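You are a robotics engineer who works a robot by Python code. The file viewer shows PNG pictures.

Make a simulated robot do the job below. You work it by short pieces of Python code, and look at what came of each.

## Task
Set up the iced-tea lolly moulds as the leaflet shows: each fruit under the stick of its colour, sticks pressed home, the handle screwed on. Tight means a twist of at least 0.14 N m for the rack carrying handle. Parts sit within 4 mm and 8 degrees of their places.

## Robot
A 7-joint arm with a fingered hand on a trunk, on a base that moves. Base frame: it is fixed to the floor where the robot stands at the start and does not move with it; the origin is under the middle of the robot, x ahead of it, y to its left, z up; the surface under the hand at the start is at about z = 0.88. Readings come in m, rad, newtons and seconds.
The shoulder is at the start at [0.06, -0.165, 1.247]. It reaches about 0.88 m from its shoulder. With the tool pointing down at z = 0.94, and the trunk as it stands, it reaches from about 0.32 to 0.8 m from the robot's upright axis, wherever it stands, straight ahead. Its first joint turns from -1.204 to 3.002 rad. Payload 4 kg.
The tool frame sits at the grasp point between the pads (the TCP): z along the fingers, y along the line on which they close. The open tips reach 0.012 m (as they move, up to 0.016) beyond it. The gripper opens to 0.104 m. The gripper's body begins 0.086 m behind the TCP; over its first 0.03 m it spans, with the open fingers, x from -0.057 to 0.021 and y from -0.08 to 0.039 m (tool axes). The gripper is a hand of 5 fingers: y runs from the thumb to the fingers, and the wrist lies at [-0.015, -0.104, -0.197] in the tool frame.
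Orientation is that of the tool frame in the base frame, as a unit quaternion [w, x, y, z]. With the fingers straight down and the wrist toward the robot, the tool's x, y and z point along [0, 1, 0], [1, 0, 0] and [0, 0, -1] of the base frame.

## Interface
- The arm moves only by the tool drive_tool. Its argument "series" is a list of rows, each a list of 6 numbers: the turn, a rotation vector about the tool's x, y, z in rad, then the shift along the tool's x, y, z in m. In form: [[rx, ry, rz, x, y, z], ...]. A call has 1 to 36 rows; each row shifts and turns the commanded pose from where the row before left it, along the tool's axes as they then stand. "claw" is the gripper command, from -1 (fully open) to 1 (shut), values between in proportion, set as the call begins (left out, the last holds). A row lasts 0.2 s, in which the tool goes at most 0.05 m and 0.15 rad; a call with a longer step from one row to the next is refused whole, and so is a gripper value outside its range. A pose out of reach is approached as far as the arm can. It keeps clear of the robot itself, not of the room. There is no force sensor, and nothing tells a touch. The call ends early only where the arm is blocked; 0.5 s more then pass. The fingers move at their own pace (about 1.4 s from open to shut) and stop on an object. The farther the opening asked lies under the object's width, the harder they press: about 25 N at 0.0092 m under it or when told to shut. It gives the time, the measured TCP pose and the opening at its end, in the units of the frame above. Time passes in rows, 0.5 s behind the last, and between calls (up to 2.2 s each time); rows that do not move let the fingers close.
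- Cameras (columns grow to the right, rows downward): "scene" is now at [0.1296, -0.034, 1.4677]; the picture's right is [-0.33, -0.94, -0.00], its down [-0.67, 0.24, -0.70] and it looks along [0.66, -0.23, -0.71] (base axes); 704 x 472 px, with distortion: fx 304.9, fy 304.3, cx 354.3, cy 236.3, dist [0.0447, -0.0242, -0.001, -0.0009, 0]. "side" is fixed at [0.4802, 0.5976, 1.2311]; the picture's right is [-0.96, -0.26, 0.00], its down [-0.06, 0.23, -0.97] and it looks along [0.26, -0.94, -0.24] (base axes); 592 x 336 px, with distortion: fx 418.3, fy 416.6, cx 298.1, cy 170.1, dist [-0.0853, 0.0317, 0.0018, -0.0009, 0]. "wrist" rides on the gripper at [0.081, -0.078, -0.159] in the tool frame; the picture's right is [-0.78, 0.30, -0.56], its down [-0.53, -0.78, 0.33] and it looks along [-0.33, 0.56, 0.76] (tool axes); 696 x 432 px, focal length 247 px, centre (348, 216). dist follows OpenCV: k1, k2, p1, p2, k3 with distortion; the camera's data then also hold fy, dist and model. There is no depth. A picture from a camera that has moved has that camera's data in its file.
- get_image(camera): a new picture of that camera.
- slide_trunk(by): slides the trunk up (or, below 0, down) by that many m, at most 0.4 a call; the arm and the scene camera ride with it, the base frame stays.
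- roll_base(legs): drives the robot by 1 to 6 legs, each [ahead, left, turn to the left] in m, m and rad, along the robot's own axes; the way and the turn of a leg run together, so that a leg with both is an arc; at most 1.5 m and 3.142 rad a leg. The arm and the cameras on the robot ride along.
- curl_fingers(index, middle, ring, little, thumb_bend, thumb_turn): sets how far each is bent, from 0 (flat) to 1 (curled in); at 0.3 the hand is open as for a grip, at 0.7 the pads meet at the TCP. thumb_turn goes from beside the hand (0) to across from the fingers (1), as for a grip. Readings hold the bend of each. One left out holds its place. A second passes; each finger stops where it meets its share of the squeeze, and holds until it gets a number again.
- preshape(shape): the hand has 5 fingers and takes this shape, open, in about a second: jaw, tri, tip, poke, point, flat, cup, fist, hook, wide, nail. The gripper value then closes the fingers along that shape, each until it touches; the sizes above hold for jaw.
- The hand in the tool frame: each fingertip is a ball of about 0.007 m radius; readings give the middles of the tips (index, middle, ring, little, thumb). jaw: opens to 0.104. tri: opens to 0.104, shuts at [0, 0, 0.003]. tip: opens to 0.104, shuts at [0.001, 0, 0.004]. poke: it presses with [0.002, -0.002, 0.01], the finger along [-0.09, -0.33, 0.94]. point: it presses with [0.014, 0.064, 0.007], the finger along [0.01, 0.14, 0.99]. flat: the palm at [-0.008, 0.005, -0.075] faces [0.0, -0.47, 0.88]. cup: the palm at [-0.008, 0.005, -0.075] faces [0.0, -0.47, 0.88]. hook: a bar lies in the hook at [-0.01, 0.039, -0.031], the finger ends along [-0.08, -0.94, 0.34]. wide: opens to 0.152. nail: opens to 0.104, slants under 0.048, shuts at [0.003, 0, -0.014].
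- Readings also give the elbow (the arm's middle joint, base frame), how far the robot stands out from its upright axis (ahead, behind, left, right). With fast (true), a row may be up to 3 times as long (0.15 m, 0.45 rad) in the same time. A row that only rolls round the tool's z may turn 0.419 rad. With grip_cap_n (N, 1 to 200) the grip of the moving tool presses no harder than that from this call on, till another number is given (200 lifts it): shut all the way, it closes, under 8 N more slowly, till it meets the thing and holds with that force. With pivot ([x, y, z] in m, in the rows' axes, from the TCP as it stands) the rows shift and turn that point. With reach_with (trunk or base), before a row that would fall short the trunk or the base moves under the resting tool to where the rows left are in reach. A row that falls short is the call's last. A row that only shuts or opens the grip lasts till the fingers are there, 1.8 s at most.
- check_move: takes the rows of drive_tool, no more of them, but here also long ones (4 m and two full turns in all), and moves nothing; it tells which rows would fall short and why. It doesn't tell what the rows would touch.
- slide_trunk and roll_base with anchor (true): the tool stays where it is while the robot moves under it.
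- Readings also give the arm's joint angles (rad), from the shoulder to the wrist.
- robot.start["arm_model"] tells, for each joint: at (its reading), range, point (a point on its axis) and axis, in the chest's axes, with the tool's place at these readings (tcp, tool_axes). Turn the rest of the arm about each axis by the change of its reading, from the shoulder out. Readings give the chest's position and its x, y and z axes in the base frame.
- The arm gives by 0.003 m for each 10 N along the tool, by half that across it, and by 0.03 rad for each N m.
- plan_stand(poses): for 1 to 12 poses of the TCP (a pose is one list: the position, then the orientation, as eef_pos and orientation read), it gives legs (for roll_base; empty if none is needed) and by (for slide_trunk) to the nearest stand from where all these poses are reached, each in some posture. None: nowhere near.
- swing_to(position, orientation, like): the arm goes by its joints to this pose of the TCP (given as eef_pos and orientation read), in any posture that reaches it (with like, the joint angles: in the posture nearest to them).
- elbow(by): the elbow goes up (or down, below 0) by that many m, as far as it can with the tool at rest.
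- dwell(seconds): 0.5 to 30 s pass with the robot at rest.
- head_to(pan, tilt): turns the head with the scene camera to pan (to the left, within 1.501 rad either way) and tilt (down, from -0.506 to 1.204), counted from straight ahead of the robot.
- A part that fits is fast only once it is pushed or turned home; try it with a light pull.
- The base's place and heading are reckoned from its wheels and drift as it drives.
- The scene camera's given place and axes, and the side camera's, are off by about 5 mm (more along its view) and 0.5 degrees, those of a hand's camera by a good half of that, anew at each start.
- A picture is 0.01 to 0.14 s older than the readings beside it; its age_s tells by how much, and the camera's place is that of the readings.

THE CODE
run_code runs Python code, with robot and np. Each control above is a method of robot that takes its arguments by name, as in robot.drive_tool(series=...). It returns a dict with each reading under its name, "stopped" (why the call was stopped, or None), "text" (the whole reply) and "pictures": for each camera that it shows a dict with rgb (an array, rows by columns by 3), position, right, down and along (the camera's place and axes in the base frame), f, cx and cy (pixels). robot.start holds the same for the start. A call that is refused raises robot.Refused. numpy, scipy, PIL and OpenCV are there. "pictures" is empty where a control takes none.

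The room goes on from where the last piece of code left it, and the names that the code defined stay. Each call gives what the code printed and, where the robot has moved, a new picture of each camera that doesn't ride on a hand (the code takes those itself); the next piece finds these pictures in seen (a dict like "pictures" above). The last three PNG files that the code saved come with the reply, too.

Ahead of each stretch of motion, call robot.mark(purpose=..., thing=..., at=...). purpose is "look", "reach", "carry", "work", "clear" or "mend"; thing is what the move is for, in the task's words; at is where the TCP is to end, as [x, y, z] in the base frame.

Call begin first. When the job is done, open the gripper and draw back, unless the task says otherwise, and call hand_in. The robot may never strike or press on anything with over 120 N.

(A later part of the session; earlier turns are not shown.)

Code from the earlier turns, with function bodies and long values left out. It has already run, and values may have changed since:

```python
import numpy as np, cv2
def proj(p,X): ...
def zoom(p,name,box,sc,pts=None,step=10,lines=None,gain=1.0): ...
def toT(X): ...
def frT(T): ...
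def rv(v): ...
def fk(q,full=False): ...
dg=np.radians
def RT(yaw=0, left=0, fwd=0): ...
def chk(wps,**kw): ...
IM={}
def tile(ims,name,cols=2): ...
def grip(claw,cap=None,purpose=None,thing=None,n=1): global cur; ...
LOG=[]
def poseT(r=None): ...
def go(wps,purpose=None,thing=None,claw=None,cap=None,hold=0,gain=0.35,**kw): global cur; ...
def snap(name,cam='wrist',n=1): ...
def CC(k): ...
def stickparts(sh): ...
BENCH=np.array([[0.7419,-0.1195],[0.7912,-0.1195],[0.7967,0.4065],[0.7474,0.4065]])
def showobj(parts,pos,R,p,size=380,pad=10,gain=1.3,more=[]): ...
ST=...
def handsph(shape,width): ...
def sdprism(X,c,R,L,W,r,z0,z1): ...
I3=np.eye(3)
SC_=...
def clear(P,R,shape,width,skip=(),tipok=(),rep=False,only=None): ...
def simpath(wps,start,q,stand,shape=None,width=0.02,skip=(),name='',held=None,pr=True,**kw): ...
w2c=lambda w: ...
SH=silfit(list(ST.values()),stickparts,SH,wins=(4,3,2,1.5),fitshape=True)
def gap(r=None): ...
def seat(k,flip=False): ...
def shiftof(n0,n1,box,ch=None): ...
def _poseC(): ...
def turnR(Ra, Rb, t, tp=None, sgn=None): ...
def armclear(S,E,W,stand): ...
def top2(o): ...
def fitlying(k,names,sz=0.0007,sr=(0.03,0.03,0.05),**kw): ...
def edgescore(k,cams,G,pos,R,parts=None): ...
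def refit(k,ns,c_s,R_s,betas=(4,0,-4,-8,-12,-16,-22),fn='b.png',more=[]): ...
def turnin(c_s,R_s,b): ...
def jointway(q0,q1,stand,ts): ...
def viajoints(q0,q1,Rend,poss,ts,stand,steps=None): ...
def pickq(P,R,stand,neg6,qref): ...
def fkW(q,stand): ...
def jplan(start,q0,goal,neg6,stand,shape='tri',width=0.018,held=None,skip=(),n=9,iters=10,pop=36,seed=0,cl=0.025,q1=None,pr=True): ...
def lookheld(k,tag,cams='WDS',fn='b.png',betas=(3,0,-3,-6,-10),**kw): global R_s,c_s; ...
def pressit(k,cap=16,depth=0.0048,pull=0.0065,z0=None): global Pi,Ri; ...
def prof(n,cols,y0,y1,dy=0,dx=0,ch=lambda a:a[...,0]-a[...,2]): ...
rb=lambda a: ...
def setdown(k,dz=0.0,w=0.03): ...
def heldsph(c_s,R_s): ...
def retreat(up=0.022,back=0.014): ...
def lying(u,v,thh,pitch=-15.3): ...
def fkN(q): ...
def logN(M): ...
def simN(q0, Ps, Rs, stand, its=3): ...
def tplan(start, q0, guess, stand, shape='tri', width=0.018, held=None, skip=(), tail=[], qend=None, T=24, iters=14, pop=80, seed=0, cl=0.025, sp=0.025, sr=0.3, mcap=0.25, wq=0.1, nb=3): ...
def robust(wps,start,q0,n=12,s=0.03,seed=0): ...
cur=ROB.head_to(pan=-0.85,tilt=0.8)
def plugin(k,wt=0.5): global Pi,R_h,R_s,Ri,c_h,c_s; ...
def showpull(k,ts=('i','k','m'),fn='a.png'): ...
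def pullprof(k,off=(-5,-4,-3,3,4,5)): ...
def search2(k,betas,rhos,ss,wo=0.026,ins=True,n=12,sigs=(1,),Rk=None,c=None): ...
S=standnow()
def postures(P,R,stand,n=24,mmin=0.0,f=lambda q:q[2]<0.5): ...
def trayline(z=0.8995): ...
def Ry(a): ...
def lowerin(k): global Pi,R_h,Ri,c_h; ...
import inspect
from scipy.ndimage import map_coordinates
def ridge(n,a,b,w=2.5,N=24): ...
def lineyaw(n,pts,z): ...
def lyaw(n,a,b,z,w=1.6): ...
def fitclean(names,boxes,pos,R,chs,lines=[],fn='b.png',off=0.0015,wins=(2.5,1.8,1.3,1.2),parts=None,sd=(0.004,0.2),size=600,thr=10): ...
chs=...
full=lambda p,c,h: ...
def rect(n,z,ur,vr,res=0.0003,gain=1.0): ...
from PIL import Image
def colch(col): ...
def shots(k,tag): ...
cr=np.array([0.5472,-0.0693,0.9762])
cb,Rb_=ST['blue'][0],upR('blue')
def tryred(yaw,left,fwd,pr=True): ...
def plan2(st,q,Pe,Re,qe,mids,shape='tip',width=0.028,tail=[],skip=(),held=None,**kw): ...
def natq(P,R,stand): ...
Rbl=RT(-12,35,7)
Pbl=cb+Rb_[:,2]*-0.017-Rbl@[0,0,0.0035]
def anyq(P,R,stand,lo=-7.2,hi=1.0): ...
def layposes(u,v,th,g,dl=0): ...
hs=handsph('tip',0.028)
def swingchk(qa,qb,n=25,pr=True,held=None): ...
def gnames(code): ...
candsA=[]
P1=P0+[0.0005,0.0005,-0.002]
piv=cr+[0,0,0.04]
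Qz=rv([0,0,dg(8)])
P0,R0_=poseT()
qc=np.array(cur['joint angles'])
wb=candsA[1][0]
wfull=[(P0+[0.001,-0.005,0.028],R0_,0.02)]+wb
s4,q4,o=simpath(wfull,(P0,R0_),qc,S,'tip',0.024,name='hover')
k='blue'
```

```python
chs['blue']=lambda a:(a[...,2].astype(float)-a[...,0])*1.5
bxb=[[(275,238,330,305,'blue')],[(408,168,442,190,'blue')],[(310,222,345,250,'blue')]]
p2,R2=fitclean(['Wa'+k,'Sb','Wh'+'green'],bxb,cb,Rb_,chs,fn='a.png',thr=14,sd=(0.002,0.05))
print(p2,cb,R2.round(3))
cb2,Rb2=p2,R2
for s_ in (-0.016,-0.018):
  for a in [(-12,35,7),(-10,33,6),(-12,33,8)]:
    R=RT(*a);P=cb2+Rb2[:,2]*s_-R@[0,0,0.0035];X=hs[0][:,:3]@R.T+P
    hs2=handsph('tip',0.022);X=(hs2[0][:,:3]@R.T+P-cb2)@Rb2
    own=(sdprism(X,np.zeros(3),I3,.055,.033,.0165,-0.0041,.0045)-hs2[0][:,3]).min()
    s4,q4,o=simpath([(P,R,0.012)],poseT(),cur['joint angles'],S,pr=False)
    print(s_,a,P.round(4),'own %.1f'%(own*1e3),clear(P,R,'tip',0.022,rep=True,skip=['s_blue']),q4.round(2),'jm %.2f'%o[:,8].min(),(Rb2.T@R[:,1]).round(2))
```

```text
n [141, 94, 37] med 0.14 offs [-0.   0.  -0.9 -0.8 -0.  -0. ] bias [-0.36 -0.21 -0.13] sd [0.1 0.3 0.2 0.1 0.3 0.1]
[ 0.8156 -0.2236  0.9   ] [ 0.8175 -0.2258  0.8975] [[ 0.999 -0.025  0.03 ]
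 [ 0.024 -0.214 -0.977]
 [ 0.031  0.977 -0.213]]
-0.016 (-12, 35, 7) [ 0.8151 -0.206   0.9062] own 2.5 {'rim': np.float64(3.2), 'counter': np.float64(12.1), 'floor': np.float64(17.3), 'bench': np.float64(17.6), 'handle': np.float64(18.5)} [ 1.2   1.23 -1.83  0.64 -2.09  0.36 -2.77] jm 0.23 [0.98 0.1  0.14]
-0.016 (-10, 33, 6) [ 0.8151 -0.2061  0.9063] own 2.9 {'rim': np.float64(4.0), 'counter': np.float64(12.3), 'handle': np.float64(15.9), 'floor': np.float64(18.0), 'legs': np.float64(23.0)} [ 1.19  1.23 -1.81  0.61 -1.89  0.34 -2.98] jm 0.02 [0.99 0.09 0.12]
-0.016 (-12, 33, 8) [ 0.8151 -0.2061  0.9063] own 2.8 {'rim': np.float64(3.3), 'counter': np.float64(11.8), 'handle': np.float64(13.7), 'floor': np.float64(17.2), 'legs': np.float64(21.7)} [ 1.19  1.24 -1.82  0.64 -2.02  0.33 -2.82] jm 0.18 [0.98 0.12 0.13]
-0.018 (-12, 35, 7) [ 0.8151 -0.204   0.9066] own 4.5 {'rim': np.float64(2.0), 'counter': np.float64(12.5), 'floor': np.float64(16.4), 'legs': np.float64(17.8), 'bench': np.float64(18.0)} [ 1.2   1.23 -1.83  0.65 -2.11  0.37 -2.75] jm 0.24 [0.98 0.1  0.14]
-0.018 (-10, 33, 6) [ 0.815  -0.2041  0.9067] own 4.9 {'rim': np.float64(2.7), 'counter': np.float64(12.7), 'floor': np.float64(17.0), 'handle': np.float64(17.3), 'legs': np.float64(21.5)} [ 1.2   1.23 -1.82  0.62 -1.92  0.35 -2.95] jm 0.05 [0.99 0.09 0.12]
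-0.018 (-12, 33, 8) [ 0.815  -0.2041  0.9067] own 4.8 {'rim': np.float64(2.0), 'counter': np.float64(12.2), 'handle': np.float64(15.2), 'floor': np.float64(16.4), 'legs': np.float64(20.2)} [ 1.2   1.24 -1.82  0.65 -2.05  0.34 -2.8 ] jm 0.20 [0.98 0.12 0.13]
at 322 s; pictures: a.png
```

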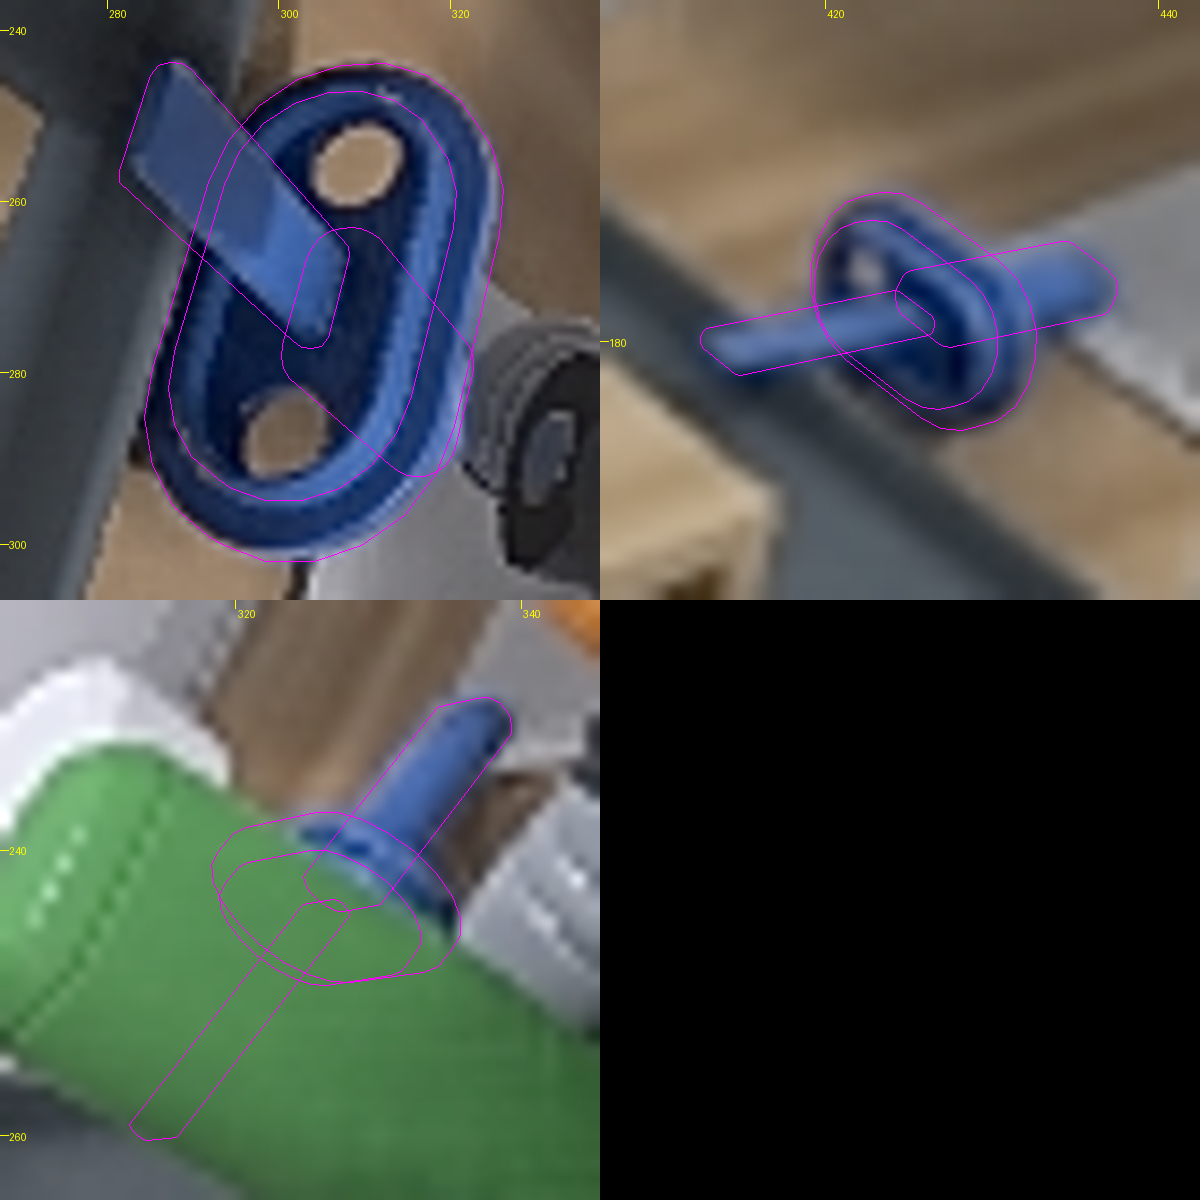

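```python
cb2=np.array([0.8158,-0.2246,0.8994]);Rb2=rv([0,dg(1),0])@Rb2
Rbl=RT(-12,35,7);Pbl=cb2+Rb2[:,2]*-0.0168-Rbl@[0,0,0.0035]
ST['blue'][0],ST['blue'][1]=cb2.copy(),Rb2.copy()
w_=[(Pbl+[0,0.004,0.014],Rbl,0.018),(Pbl,Rbl,0.006)]
simpath(w_,poseT(),cur['joint angles'],S,'tip',0.024,name='down');chk(w_)
go(w_,'reach','blue stick')
snap('Wb'+k,n=2);snap('Sa'+k,'scene',4)
Pt,Rt=IM['Wb'+k]['pose'];tips=np.array(cur['fingertips'])[[0,4]]@Rt.T+Pt;print(((tips-cb2)@Rb2*1e3).round(1))
tile([showobj(stickparts(SH),cb2,Rb2,CC(n+k),size=600,pad=15) for n in ['Wb','Sa']],'a.png')
```

```text
down       rows 6 ikerr 0.0mm jm 0.22 arm 0.045 body 0.178 dq 0.09 q [ 1.2   1.22 -1.83  0.63 -2.08  0.36 -2.78] E [0.45 0.04 1.2 ] {'s_blue': 2.4, 'rim': 2.9, 'bench': 17.2}
every row is in reach
fingertips at the last pose, as now bent (base frame): [[0.667, -0.542, 0.905], [0.656, -0.509, 0.949], [0.647, -0.513, 0.966], [0.643, -0.516, 0.977], [0.634, -0.521, 0.902]]
t 324.7 P [ 0.8159 -0.2057  0.9052] w 0.0232 stop None q [1.216, 1.262, -1.817, 0.709, -2.189, 0.391, -2.7] elb [0.437 0.026 1.202]
  err mm [ 0.4  0.6 -0.1] deg [ 0.12 -0.15 -0.01] rows 6  eef-cam [ 0.3 -0.2 -1. ]
[[ 18.9   0.4 -14.3]
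 [-19.3  -2.6 -20.5]]
at 325 s; pictures: scene, side, a.png
```

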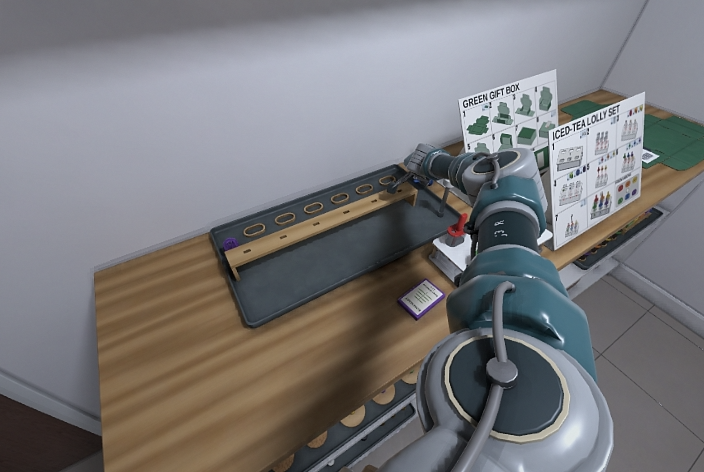

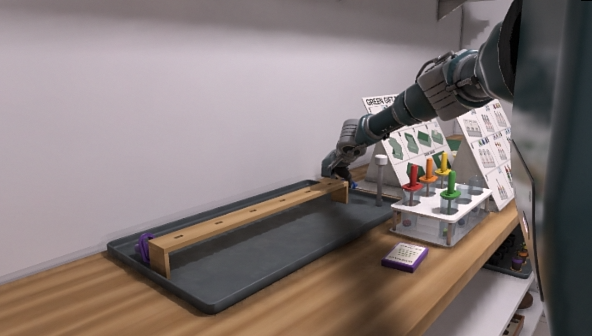

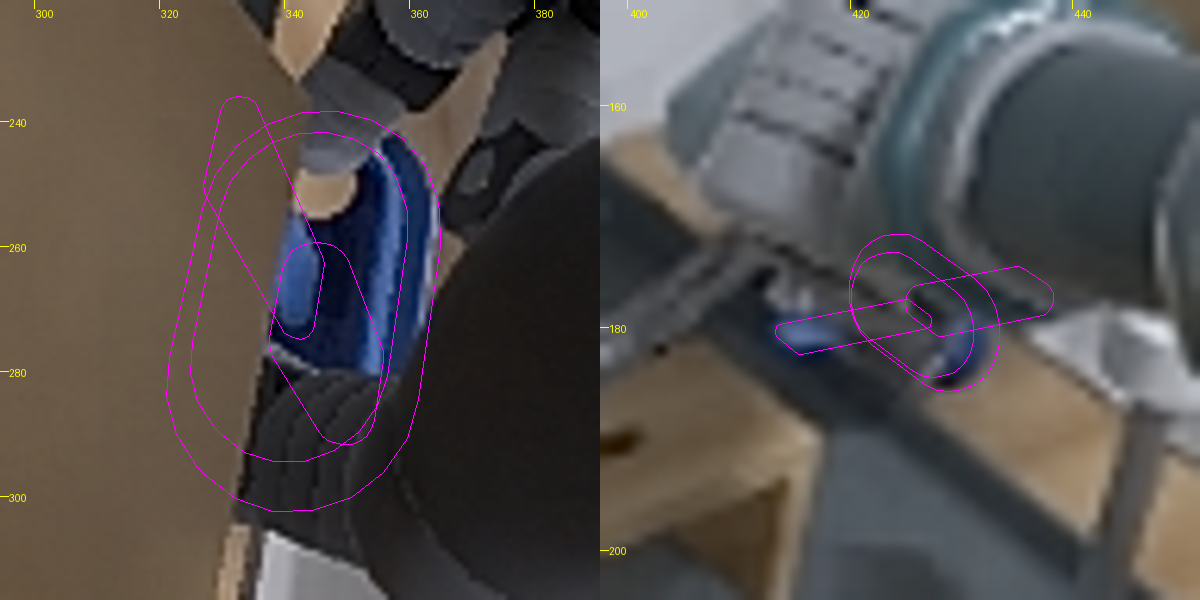

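```python
P0,R0_=poseT();P1=P0+[0,0.0,0.0008]
go([(P1,R0_,0.004)],'reach','blue stick',claw=1,cap=10,hold=3,gain=0);print(gap(),np.round(cur['fingertips'],4)[[0,4]])
snap('Wg'+k,n=2)
Pt,Rt=IM['Wg'+k]['pose'];c_s,R_s=Rt.T@(cb2-Pt),Rt.T@Rb2
held=heldsph(c_s,R_s)
w_=[(P1+[0,0.003,0.012],R0_,0.008),(P1+[-0.002,0.022,0.045],R0_,0.02),(P1+[-0.01,0.05,0.085],R0_)]
simpath(w_,poseT(),cur['joint angles'],S,'tip',0.012,skip=['s_blue'],held=held,name='lift')
tile([showobj(stickparts(SH),cb2,Rb2,CC(n+k),size=600,pad=15) for n in ['Wb','Wg']],'a.png')
```

```text
t 326.5 P [ 0.8155 -0.2065  0.9082] w 0.0041 stop None q [1.22, 1.265, -1.817, 0.714, -2.194, 0.393, -2.698] elb [0.437 0.027 1.205]
  err mm [-0.6 -0.3  2. ] deg [-0.01 -0.18 -0.08] rows 4  eef-cam [ 1.3 -0.5 -0.8]
0.0053 [[ 0.0013  0.0104  0.0041]
 [-0.0013 -0.0092  0.003 ]]
lift       rows 6 ikerr 0.0mm jm 0.23 arm 0.047 body 0.179 dq 0.15 q [ 1.44  1.44 -1.76  1.11 -2.36  0.7  -2.69] E [ 0.39 -0.    1.24] {'gleaf': -14.4, 'rim': 3.5, 'bench': 18.8}
at 327 s; pictures: scene, side, a.png
```

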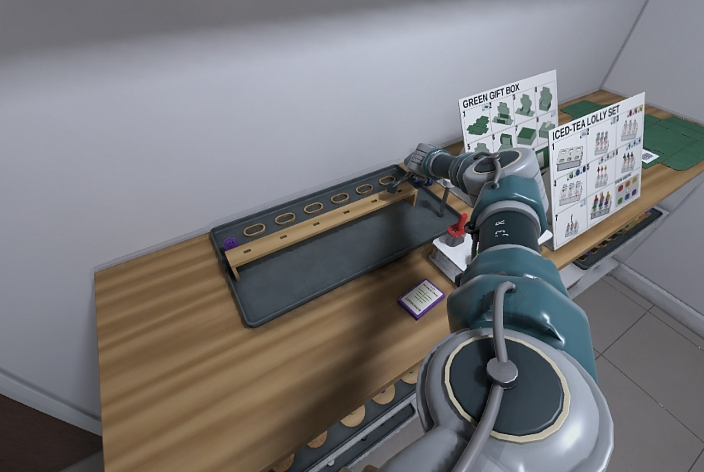

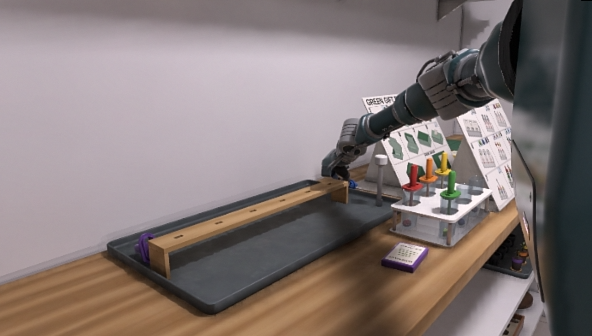

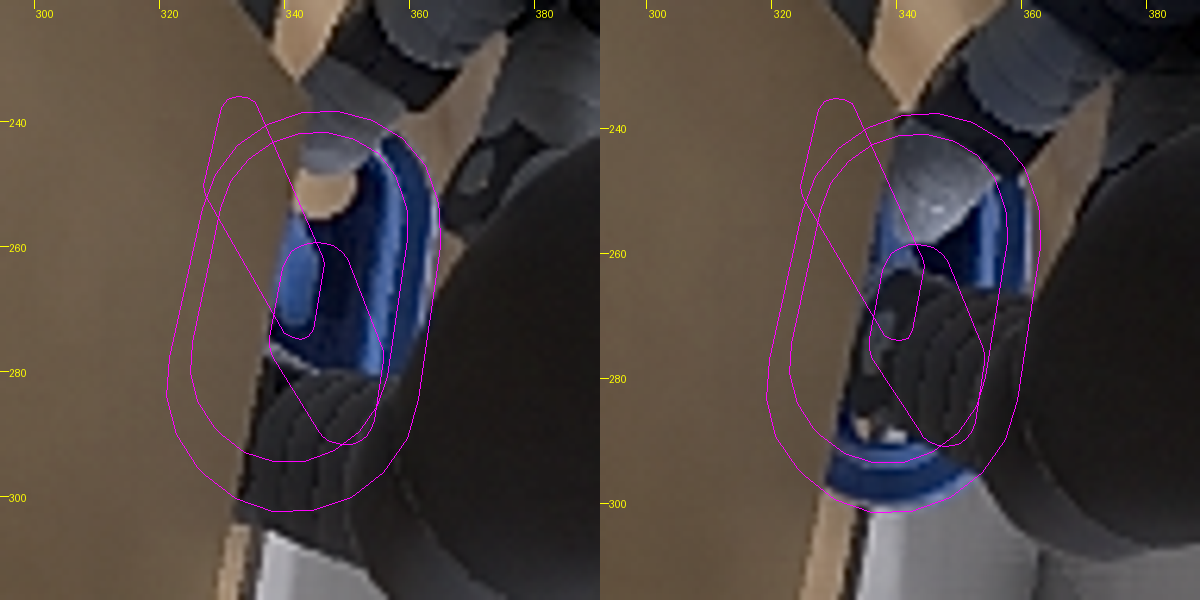

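```python
w_=[(P1+[0,0.005,0.011],R0_,0.008),(P1+[-0.002,0.022,0.032],R0_,0.016),(P1+[-0.008,0.042,0.075],R0_)]
go(w_,'carry','blue stick');print(gap())
snap('Wl'+k,n=2);snap('Sl'+k,'scene',4);snap('Dl'+k,'side',4)
Pt,Rt=IM['Wl'+k]['pose']
tile([showobj(stickparts(SH),Pt+Rt@c_s,Rt@R_s,CC(n+k),size=600,pad=15) for n in ['Wl','Dl','Sl']],'a.png')
```

```text
t 328.9 P [ 0.8079 -0.1643  0.9828] w 0.0001 stop None q [1.403, 1.442, -1.726, 1.103, -2.388, 0.693, -2.672] elb [ 0.394 -0.005  1.235]
  err mm [0.7 0.3 0.7] deg [-0.4   0.    0.01] rows 6  eef-cam [-0.5 -1.2  1.1]
-0.0034
at 329 s; pictures: scene, side, a.png
```

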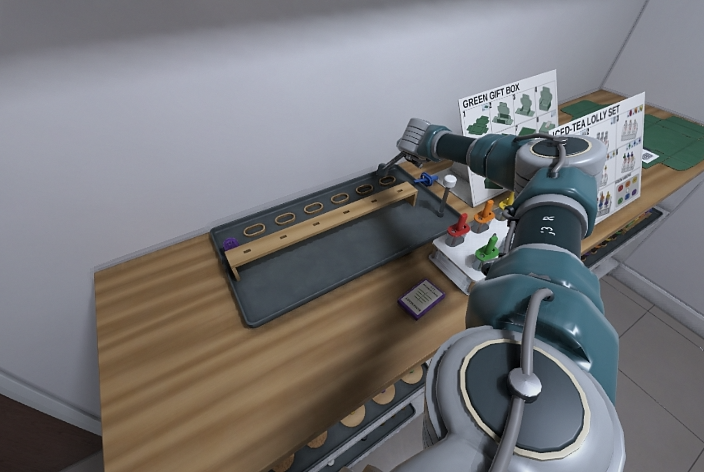

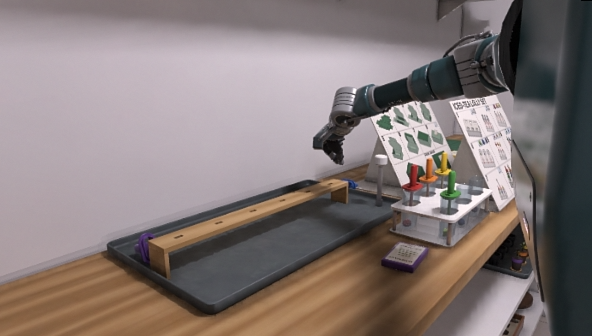

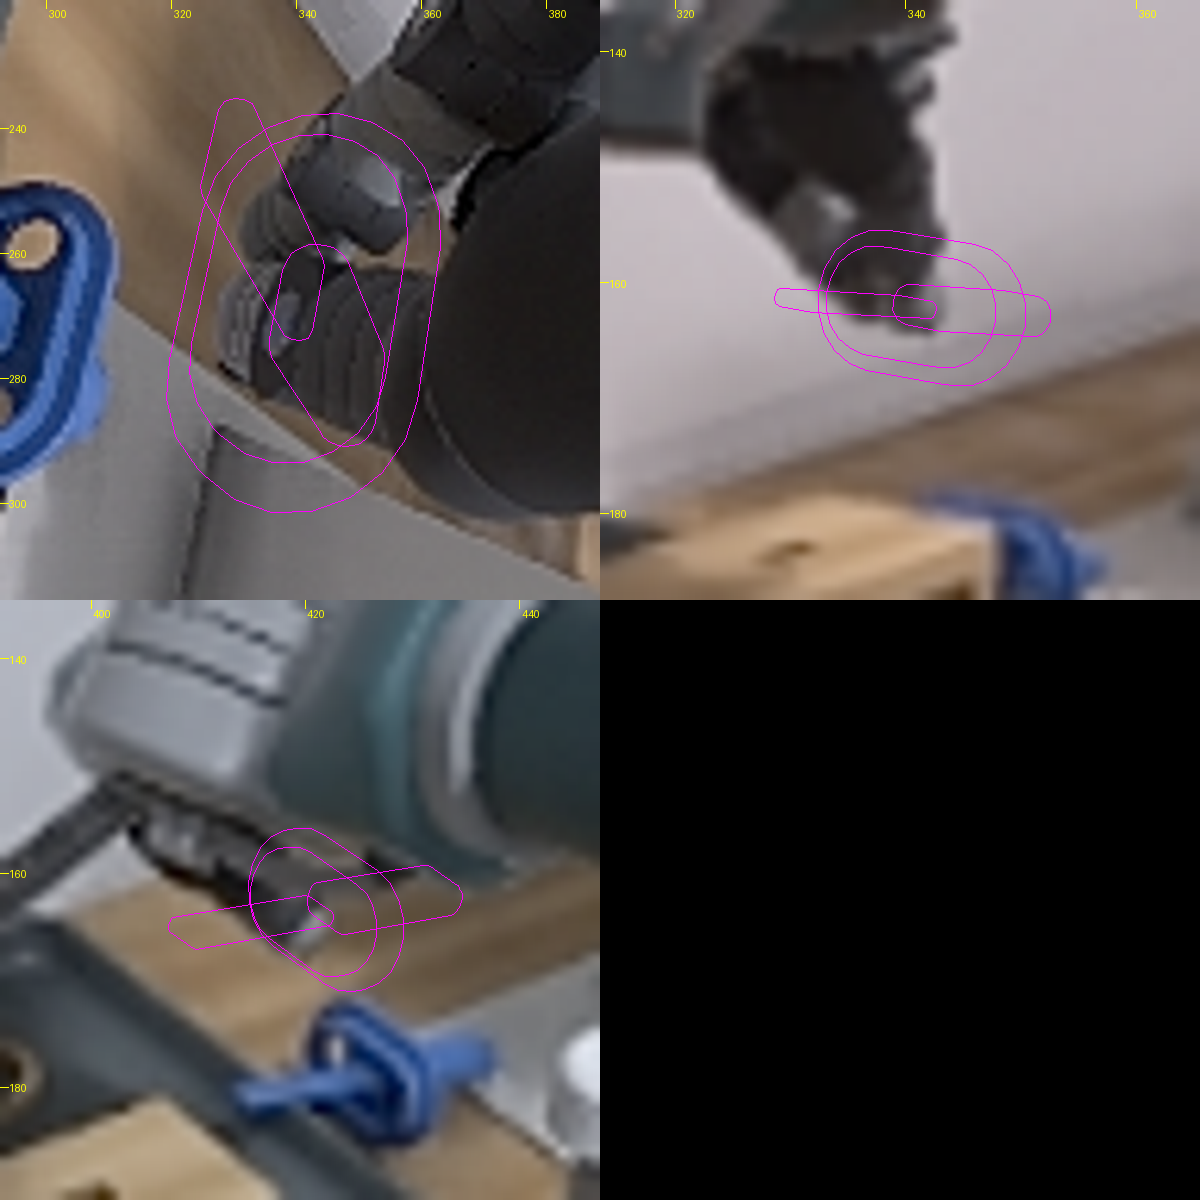

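```python
bxb=[[(255,238,312,302,'blue')],[(408,168,442,190,'blue')]]
p2,R2=fitclean(['Wl'+k,'Sl'+k],bxb,cb2,Rb2,chs,fn='a.png',thr=14,sd=(0.004,0.1));print(p2,R2.round(3))
def ball(p,c,r):
    d=frT(c)-p['position'];d/=np.linalg.norm(d);a1=np.cross(d,[0,0,1.]);a1/=np.linalg.norm(a1);a2=np.cross(d,a1);t=np.linspace(0,2*np.pi,30)
    return frT(c)+r*(np.outer(np.cos(t),a1)+np.outer(np.sin(t),a2))
ims=[]
for n,tp_ in (('Wa',[[0.0011,0.0188,0.0048],[0.0004,-0.02,0.0031]]),('Wb',[[0.0011,0.0188,0.0048],[0.0004,-0.02,0.0031]]),('Wg',[[0.0013,0.0104,0.0041],[-0.0013,-0.0092,0.003]]),('Wl',np.array(cur['fingertips'])[[0,4]])):
    Pt,Rt=IM[n+k]['pose'];p=CC(n+k);L=[ball(p,Pt+Rt@np.array(t_),0.007) for t_ in tp_]
    if n in('Wb','Wg'): L.append(frT(np.array([[-.006,0,-.017],[.006,0,-.017]])@Rb2.T+cb2))
    ims.append(zoom(p,None,(315,225,375,300),8,lines=L,gain=2.0,step=10))
tile(ims,'b.png',2)
```

```text
n [120, 94] med 0.14 offs [-0.   0.  -0.5 -0.8] bias [-0.29 -0.19] sd [0.2 0.8 0.6 0.1 0.4 0.1]
[ 0.8149 -0.2231  0.8995] [[ 0.999 -0.033  0.017]
 [ 0.009 -0.227 -0.974]
 [ 0.036  0.973 -0.226]]
at 329 s; pictures: a.png, b.png
```

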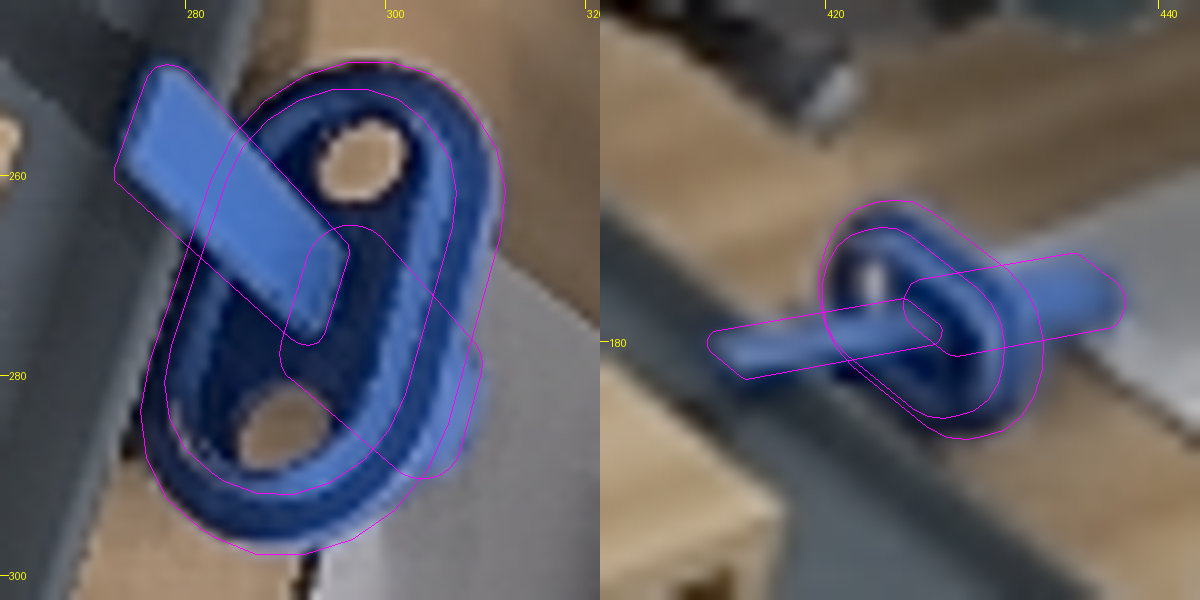

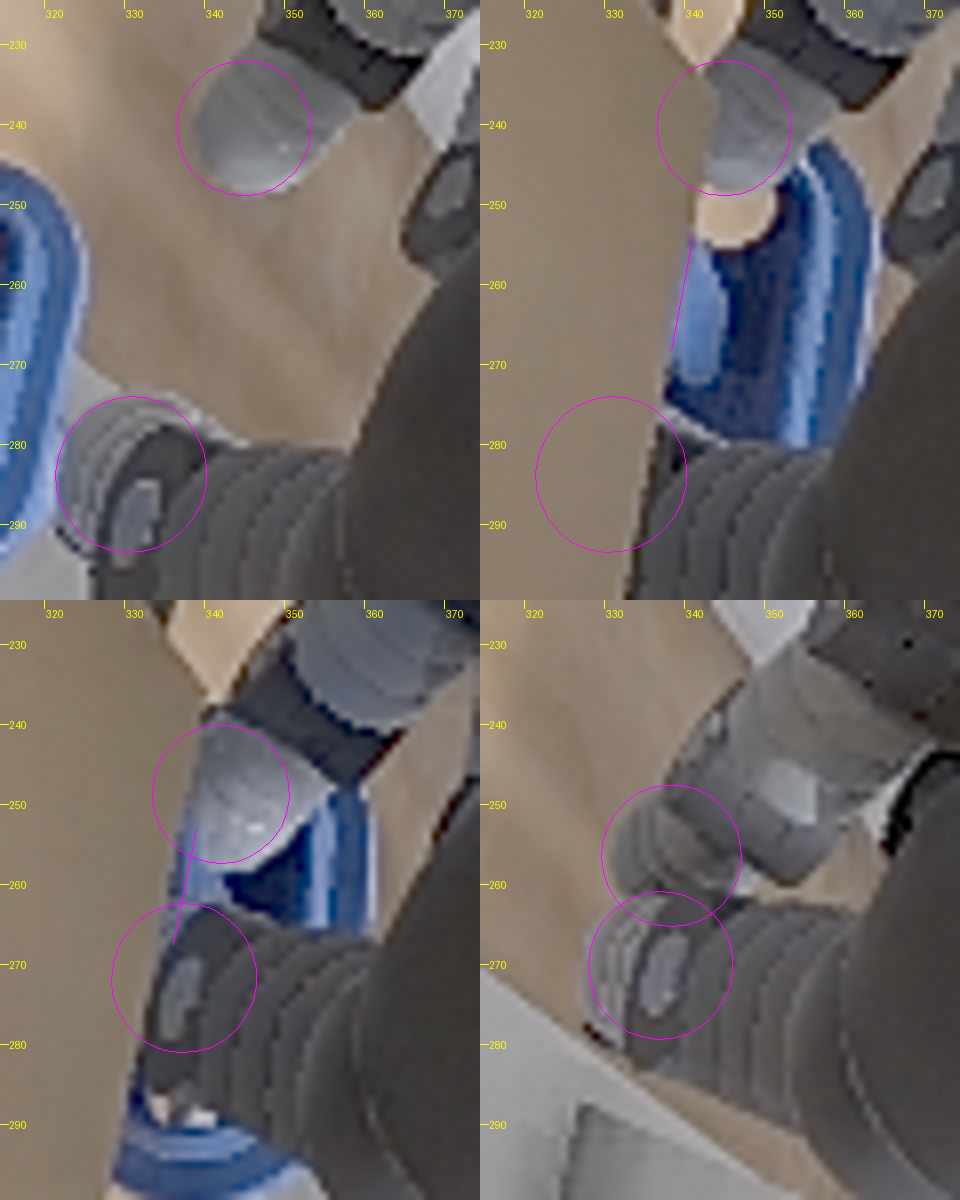

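```python
qa_=np.array([1.216,1.262,-1.817,0.709,-2.189,0.391,-2.7]);qb2=np.array([1.22,1.265,-1.817,0.714,-2.194,0.393,-2.698])
Cq=rv([0,0,S[2]]);print((Cq@(fk(qb2)[0]-fk(qa_)[0])*1e3).round(1))
print(LOG[-4:])
for n in ['Wb','Wg']:
    Pt,Rt=IM[n+k]['pose'];print(n,Pt,toT(CC(n+k)['position']))
    
print(shiftof('Wb'+k,'Wg'+k,(60,40,300,420),lambda a:a.astype(float).mean(2)))
tile([zoom(IM[n+k],None,(200,130,480,400),2.2,gain=1.6,step=50) for n in ['Wb','Wg']],'a.png',2)
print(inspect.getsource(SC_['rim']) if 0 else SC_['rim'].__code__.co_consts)
```

```text
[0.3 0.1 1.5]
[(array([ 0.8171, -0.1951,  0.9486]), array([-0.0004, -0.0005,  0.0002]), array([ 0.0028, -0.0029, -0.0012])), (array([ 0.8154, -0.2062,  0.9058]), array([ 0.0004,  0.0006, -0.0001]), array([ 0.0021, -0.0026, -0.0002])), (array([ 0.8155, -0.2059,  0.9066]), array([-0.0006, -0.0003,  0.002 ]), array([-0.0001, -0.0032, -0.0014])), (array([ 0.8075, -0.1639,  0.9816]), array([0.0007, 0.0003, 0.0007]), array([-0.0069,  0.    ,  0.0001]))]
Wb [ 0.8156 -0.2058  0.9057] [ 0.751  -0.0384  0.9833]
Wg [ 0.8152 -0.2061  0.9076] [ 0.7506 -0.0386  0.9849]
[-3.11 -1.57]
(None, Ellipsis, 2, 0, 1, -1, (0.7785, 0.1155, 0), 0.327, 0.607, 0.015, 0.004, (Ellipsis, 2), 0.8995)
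at 329 s; pictures: a.png
```

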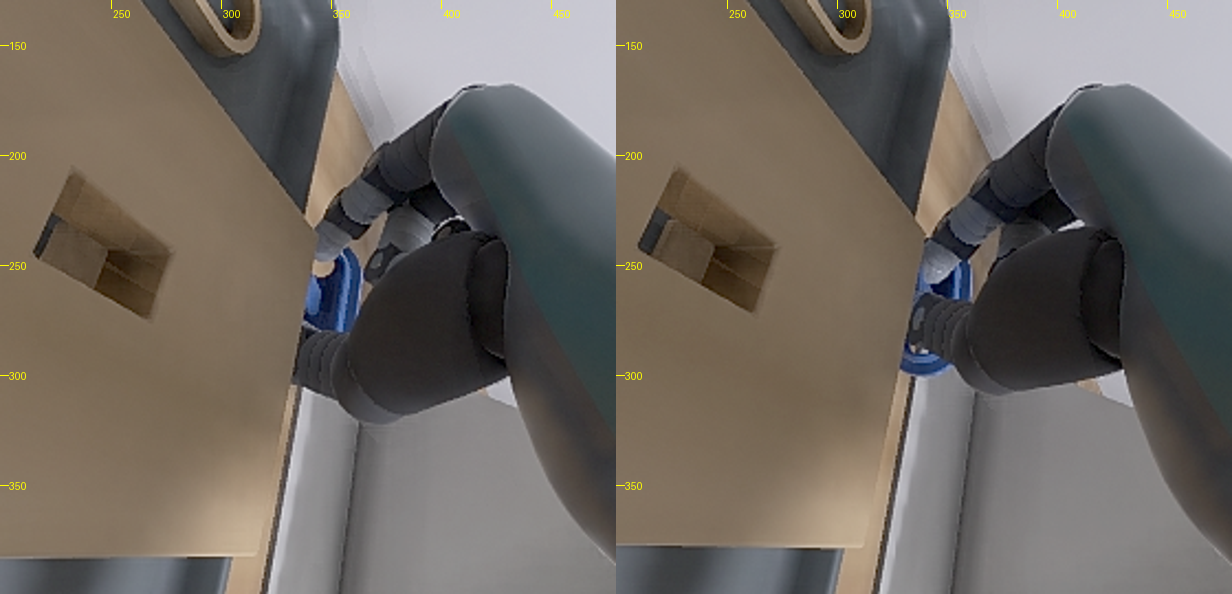

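```python
cb3=np.array([0.8151,-0.2236,0.8993]);Rb3=rv([0,dg(1),0])@R2
ims=[]
for n in ['Wa','Wl']:
    L=[frT(np.array([[0.74,v_,z_],[0.9,v_,z_]])) for v_,z_ in((-0.192,0.8995),(-0.184,0.8995))]
    ims.append(zoom(CC(n+k),None,(240,200,330,340),6.5,lines=L,gain=1.8,step=10))
tile(ims,'a.png',2)
Pt,Rt=poseT();qc=np.array(cur['joint angles'])
for s_ in (-0.0145,-0.016,-0.044,-0.047):
  for a in [(-12,35,7),(-14,32,8),(-14,28,9),(-10,30,6)]:
    R=RT(*a);P=cb3+Rb3@[0,-0.0035,s_]-R@[0,0,0.0035]
    hs2=handsph('tip',0.019);X=(hs2[0][:,:3]@R.T+P-cb3)@Rb3
    own=np.minimum(sdprism(X,np.zeros(3),I3,.055,.033,.0165,0,.0045),sdprism(X,np.zeros(3),I3,.0447,.0258,.0128,-0.0041,0.0))-hs2[0][:,3]
    s4,q4,o=simpath([(P+[0,0.004,0.03],R),(P,R,0.012)],(Pt,Rt),qc,S,pr=False)
    print(s_,a,P.round(4),'own %.1f'%(own.min()*1e3),clear(P,R,'tip',0.019,rep=True,skip=['s_blue','counter','floor']),'jm %.2f'%o[:,8].min(),'%.1f'%(o[:,7].max()*1e3),(Rb3.T@R[:,1]).round(2))
```

```text
-0.0145 (-12, 35, 7) [ 0.815  -0.2066  0.902 ] own 1.6 {'rim': np.float64(0.4), 'bench': np.float64(13.4), 'handle': np.float64(15.4), 'legs': np.float64(17.8), 'gleaf': np.float64(34.9)} jm 0.22 0.0 [0.99 0.11 0.12]
-0.0145 (-14, 32, 8) [ 0.8149 -0.2068  0.9021] own 1.2 {'rim': np.float64(0.2), 'handle': np.float64(13.3), 'bench': np.float64(20.3), 'legs': np.float64(20.7), 'gleaf': np.float64(31.6)} jm 0.18 0.0 [0.98 0.14 0.15]
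-0.0145 (-14, 28, 9) [ 0.8148 -0.207   0.9022] own 1.3 {'rim': np.float64(0.6), 'handle': np.float64(6.8), 'legs': np.float64(25.5), 'bench': np.float64(25.8), 'gleaf': np.float64(27.5)} jm 0.02 2.4 [0.98 0.16 0.14]
-0.0145 (-10, 30, 6) [ 0.8149 -0.2069  0.9022] own 1.9 {'rim': np.float64(1.8), 'handle': np.float64(10.5), 'legs': np.float64(25.6), 'bench': np.float64(25.9), 'gleaf': np.float64(29.3)} jm 0.02 49.3 [0.99 0.1  0.11]
-0.016 (-12, 35, 7) [ 0.8149 -0.2052  0.9024] own 3.1 {'rim': np.float64(-0.3), 'bench': np.float64(13.7), 'handle': np.float64(16.6), 'legs': np.float64(16.7), 'gleaf': np.float64(36.4)} jm 0.23 0.0 [0.99 0.11 0.12]
-0.016 (-14, 32, 8) [ 0.8149 -0.2053  0.9025] own 2.7 {'rim': np.float64(-0.5), 'handle': np.float64(14.5), 'legs': np.float64(19.5), 'bench': np.float64(19.8), 'gleaf': np.float64(33.1)} jm 0.20 0.0 [0.98 0.14 0.15]
-0.016 (-14, 28, 9) [ 0.8148 -0.2055  0.9026] own 2.8 {'rim': np.float64(-0.2), 'handle': np.float64(7.8), 'legs': np.float64(24.3), 'bench': np.float64(24.6), 'gleaf': np.float64(28.9)} jm 0.04 0.0 [0.98 0.16 0.14]
-0.016 (-10, 30, 6) [ 0.8149 -0.2054  0.9025] own 3.4 {'rim': np.float64(1.1), 'handle': np.float64(11.5), 'legs': np.float64(24.5), 'bench': np.float64(24.7), 'gleaf': np.float64(30.8)} jm 0.02 41.8 [0.99 0.1  0.11]
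-0.044 (-12, 35, 7) [ 0.8146 -0.1779  0.9087] own 31.1 {'rim': np.float64(0.6), 'legs': np.float64(1.2), 'bench': np.float64(1.2), 'rings': np.float64(37.0), 'handle': np.float64(40.2)} jm 0.34 0.0 [0.99 0.11 0.12]
-0.044 (-14, 32, 8) [ 0.8146 -0.1781  0.9088] own 30.7 {'rim': np.float64(0.8), 'legs': np.float64(3.2), 'bench': np.float64(3.3), 'handle': np.float64(37.4), 'rings': np.float64(39.1)} jm 0.35 0.0 [0.98 0.14 0.15]
-0.044 (-14, 28, 9) [ 0.8144 -0.1782  0.9089] own 30.8 {'rim': np.float64(1.2), 'legs': np.float64(7.1), 'bench': np.float64(7.2), 'handle': np.float64(29.2), 'rings': np.float64(41.2)} jm 0.32 0.0 [0.98 0.16 0.14]
-0.044 (-10, 30, 6) [ 0.8145 -0.1782  0.9089] own 31.4 {'rim': np.float64(0.7), 'legs': np.float64(7.9), 'bench': np.float64(7.9), 'handle': np.float64(32.1), 'rings': np.float64(38.8)} jm 0.17 0.0 [0.99 0.1  0.11]
-0.047 (-12, 35, 7) [ 0.8145 -0.175   0.9094] own 34.1 {'bench': np.float64(-0.2), 'legs': np.float64(-0.1), 'rim': np.float64(2.6), 'rings': np.float64(36.1), 'handle': np.float64(42.9)} jm 0.35 0.0 [0.99 0.11 0.12]
-0.047 (-14, 32, 8) [ 0.8145 -0.1751  0.9095] own 33.7 {'bench': np.float64(1.8), 'legs': np.float64(1.9), 'rim': np.float64(2.6), 'rings': np.float64(38.2), 'handle': np.float64(40.0)} jm 0.36 0.0 [0.98 0.14 0.15]
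-0.047 (-14, 28, 9) [ 0.8144 -0.1753  0.9096] own 33.8 {'rim': np.float64(3.0), 'bench': np.float64(5.5), 'legs': np.float64(5.6), 'handle': np.float64(31.7), 'rings': np.float64(40.0)} jm 0.34 0.0 [0.98 0.16 0.14]
-0.047 (-10, 30, 6) [ 0.8145 -0.1753  0.9096] own 34.4 {'rim': np.float64(2.8), 'bench': np.float64(6.3), 'legs': np.float64(6.4), 'handle': np.float64(34.5), 'rings': np.float64(37.8)} jm 0.19 0.0 [0.99 0.1  0.11]
at 329 s; pictures: a.png
```

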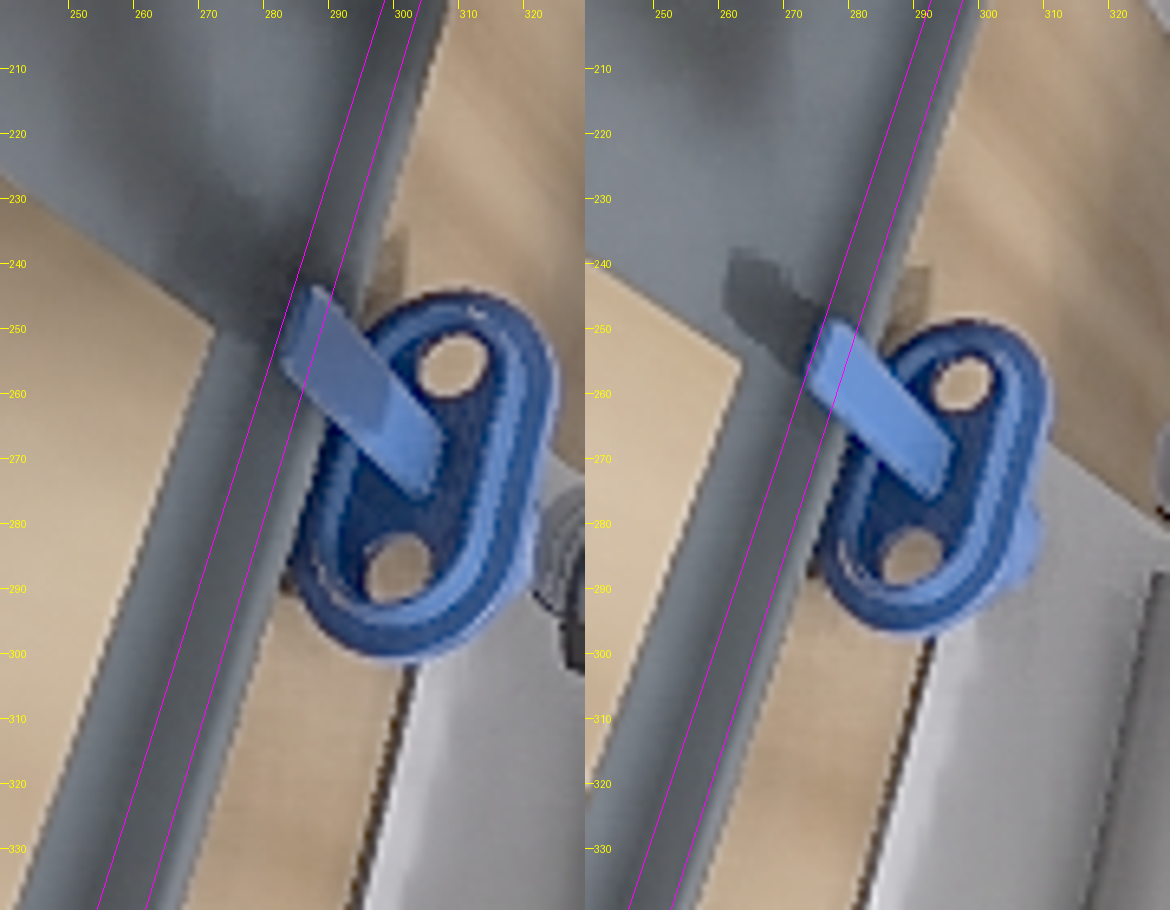

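```python
def rimray(n,us=np.linspace(0.84,0.90,13),z=0.8995,vr=(-0.215,-0.185)):
    p=CC(n);a=p['rgb'].astype(float);g_=a[...,0]-a[...,2];vs=np.arange(vr[0],vr[1],0.0001);o=[]
    for u_ in us:
        uv=proj(p,frT(np.c_[np.full(len(vs),u_),vs,np.full(len(vs),z)]));s=map_coordinates(g_,[uv[:,1],uv[:,0]],order=1);lo,hi=np.median(s[-40:]),np.median(s[:40])
        j=np.where(s>(lo+hi)/2)[0]
        if hi-lo>15 and len(j): o.append((u_,vs[j[-1]]))
    o=np.array(o);c=toT(p['position']);v_=np.median(o[:,1]);print(n,len(o),'v %.4f sd %.4f'%(v_,o[:,1].std()),'elev %.1f'%np.degrees(np.arctan2(c[2]-z,c[1]-v_)),np.polyfit(o[:,0],o[:,1],1)[0].round(3));return v_,np.arctan2(c[2]-z,c[1]-v_)
rr=[rimray(n,us) for n,us in [('Wablue',np.linspace(0.85,0.91,13)),('Wablue',np.linspace(0.73,0.785,13)),('Wlblue',np.linspace(0.85,0.91,13)),('Wlblue',np.linspace(0.73,0.785,13)),('Wbblue',np.linspace(0.86,0.92,13)),('Sb',np.linspace(0.85,0.92,13)),('Sb',np.linspace(0.72,0.78,13)),('Wr2',np.linspace(0.72,0.78,13))]]
Image.fromarray(IM['Wr2']['rgb'].astype(np.uint8)).save('a.png')
```

```text
Wablue 13 v -0.1993 sd 0.0001 elev 36.5 -0.004
Wablue 13 v -0.1987 sd 0.0001 elev 36.6 -0.006
Wlblue 13 v -0.1990 sd 0.0002 elev 38.1 -0.009
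Wlblue 13 v -0.1978 sd 0.0002 elev 38.3 -0.012
Wbblue 12 v -0.2004 sd 0.0006 elev 27.3 -0.026
Sb 13 v -0.1986 sd 0.0002 elev 43.8 -0.007
Sb 12 v -0.1976 sd 0.0013 elev 43.9 -0.046
Traceback (most recent call last):
  File "code236", line 9, in <module>
    rr=[rimray(n,us) for n,us in [('Wablue',np.linspace(0.85,0.91,13)),('Wablue',np.linspace(0.73,0.785,13)),('Wlblue',np.linspace(0.85,0.91,13)),('Wlblue',np.linspace(0.73,0.785,13)),('Wbblue',np.linspace(0.86,0.92,13)),('Sb',np.linspace(0.85,0.92,13)),('Sb',np.linspace(0.72,0.78,13)),('Wr2',np.linspace(0.72,0.78,13))]]
        ~~~~~~^^^^^^
  File "code236", line 8, in rimray
    o=np.array(o);c=toT(p['position']);v_=np.median(o[:,1]);print(n,len(o),'v %.4f sd %.4f'%(v_,o[:,1].std()),'elev %.1f'%np.degrees(np.arctan2(c[2]-z,c[1]-v_)),np.polyfit(o[:,0],o[:,1],1)[0].round(3));return v_,np.arctan2(c[2]-z,c[1]-v_)
                                                    ~^^^^^
IndexError: too many indices for array: array is 1-dimensional, but 2 were indexed
at 329 s; pictures: none, as the robot has not moved
```

```python
def _rim2(X):
    d1=np.hypot(X[...,1]+0.195,X[...,2]-0.8995)-0.003;d2=np.hypot(X[...,1]+0.1915,X[...,2]-0.894)-0.003
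    return np.hypot(np.minimum(d1,d2).clip(0),np.maximum(np.abs(X[...,0]-0.7785)-0.16,0))+np.minimum(d1,d2).clip(None,0)
SC_['rim2']=_rim2
print('last try',clear(IM['Wb'+k]['pose'][0],IM['Wb'+k]['pose'][1],'tip',0.023,rep=True,skip=['s_blue']))
res=[]
for s_ in (-0.039,-0.041,-0.043):
  for yaw in (-14,-11,-8):
    for left in (22,25,28,31):
      for fwd in (4,6,8,10):
        R=RT(yaw,left,fwd);P=cb3+Rb3@[0,-0.0025,s_]-R@[0,0,0.0035];o=clear(P,R,'tip',0.021,skip=['s_blue','counter','rim'])
        s4,q4,oo=simpath([(P+[0,-0.002,0.03],R),(P,R,0.012)],(Pt,Rt),qc,S,pr=False);y_=Rb3.T@R[:,1]
        if oo[:,8].min()>0.12 and oo[:,7].max()<1e-3: res.append((min(o['rim2']+0.004,o['bench'],o['legs'])-0.03*np.hypot(y_[1],y_[2]*0.5),s_,(yaw,left,fwd),{a:round(float(b)*1e3,1) for a,b in sorted(o.items(),key=lambda t:t[1])[:4]},'jm %.2f'%oo[:,8].min(),y_.round(2)))
for r in sorted(res,key=lambda t:-t[0])[:10]: print(round(r[0],4),*r[1:])
```

```text
last try {'rim2': np.float64(-2.5), 'rim': np.float64(2.7), 'counter': np.float64(11.5), 'floor': np.float64(16.7), 'bench': np.float64(17.3)}
0.0046 -0.043 (-8, 31, 8) {'rim2': 5.6, 'bench': 8.2, 'legs': 8.2, 'floor': 10.9} jm 0.16 [0.99 0.12 0.05]
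0.0046 -0.043 (-11, 28, 8) {'rim2': 4.8, 'legs': 10.3, 'bench': 10.3, 'floor': 10.9} jm 0.15 [0.99 0.13 0.11]
0.0045 -0.043 (-11, 28, 10) {'rim2': 5.4, 'bench': 9.5, 'legs': 9.5, 'floor': 10.3} jm 0.22 [0.98 0.16 0.08]
0.0045 -0.043 (-11, 31, 4) {'rim2': 3.7, 'bench': 8.3, 'legs': 8.3, 'floor': 12.0} jm 0.13 [0.99 0.08 0.15]
0.0042 -0.041 (-8, 31, 8) {'rim2': 3.8, 'bench': 9.1, 'legs': 9.1, 'floor': 10.5} jm 0.14 [0.99 0.12 0.05]
0.0041 -0.043 (-11, 31, 6) {'rim2': 4.3, 'legs': 7.7, 'bench': 7.7, 'floor': 11.5} jm 0.19 [0.99 0.1  0.13]
0.0032 -0.043 (-8, 31, 10) {'rim2': 5.1, 'bench': 7.5, 'legs': 7.5, 'floor': 10.4} jm 0.23 [0.99 0.14 0.03]
0.0032 -0.041 (-8, 31, 10) {'rim2': 3.4, 'legs': 8.5, 'bench': 8.6, 'floor': 9.9} jm 0.22 [0.99 0.14 0.03]
0.0032 -0.043 (-14, 28, 8) {'rim2': 4.1, 'legs': 8.9, 'bench': 8.9, 'floor': 10.9} jm 0.24 [0.98 0.14 0.16]
0.0031 -0.043 (-14, 28, 6) {'rim2': 3.5, 'legs': 9.7, 'bench': 9.7, 'floor': 11.4} jm 0.18 [0.98 0.12 0.18]
at 329 s; pictures: none, as the robot has not moved
```

```python
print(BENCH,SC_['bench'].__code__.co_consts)
L=[frT(np.array([[0.745,0.0,0.9444],[0.745,-0.12,0.9444],[0.796,-0.12,0.9444],[0.796,0.0,0.9444]]))]
L=[np.vstack([np.linspace(L[0][i],L[0][i+1],10) for i in range(3)])]
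tile([zoom(CC(n+k),None,(100,150,380,430),2.1,lines=L,gain=1.2,step=50) for n in ['Wb','Wl']],'a.png',2)
Rbl=RT(-10,29,8);Pbl=cb3+Rb3@[0,-0.0025,-0.0425]-Rbl@[0,0,0.0035]
w_=[(Pbl+[0,-0.004,0.035],Rbl,0.025),(Pbl+[0,-0.001,0.01],Rbl,0.012),(Pbl,Rbl,0.005)]
ST['blue'][0],ST['blue'][1]=cb3.copy(),Rb3.copy()
simpath(w_,poseT(),qc,S,'tip',0.021,skip=['rim'],name='down');print(Pbl)
hs2=handsph('tip',0.021);X=hs2[0][:,:3]@Rbl.T+Pbl;d=SC_['bench'](X)-hs2[0][:,3];i=d.argmin();print(hs2[0][i],X[i],d[i])
```

```text
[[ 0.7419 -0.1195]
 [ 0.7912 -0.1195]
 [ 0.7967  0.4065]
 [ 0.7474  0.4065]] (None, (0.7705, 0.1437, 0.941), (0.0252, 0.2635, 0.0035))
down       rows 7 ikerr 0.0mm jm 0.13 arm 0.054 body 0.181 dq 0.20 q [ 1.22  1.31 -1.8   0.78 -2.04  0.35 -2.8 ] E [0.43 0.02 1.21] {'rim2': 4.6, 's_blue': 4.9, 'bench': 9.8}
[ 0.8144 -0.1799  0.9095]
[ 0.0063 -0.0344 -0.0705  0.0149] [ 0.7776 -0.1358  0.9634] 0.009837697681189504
at 329 s; pictures: a.png
```

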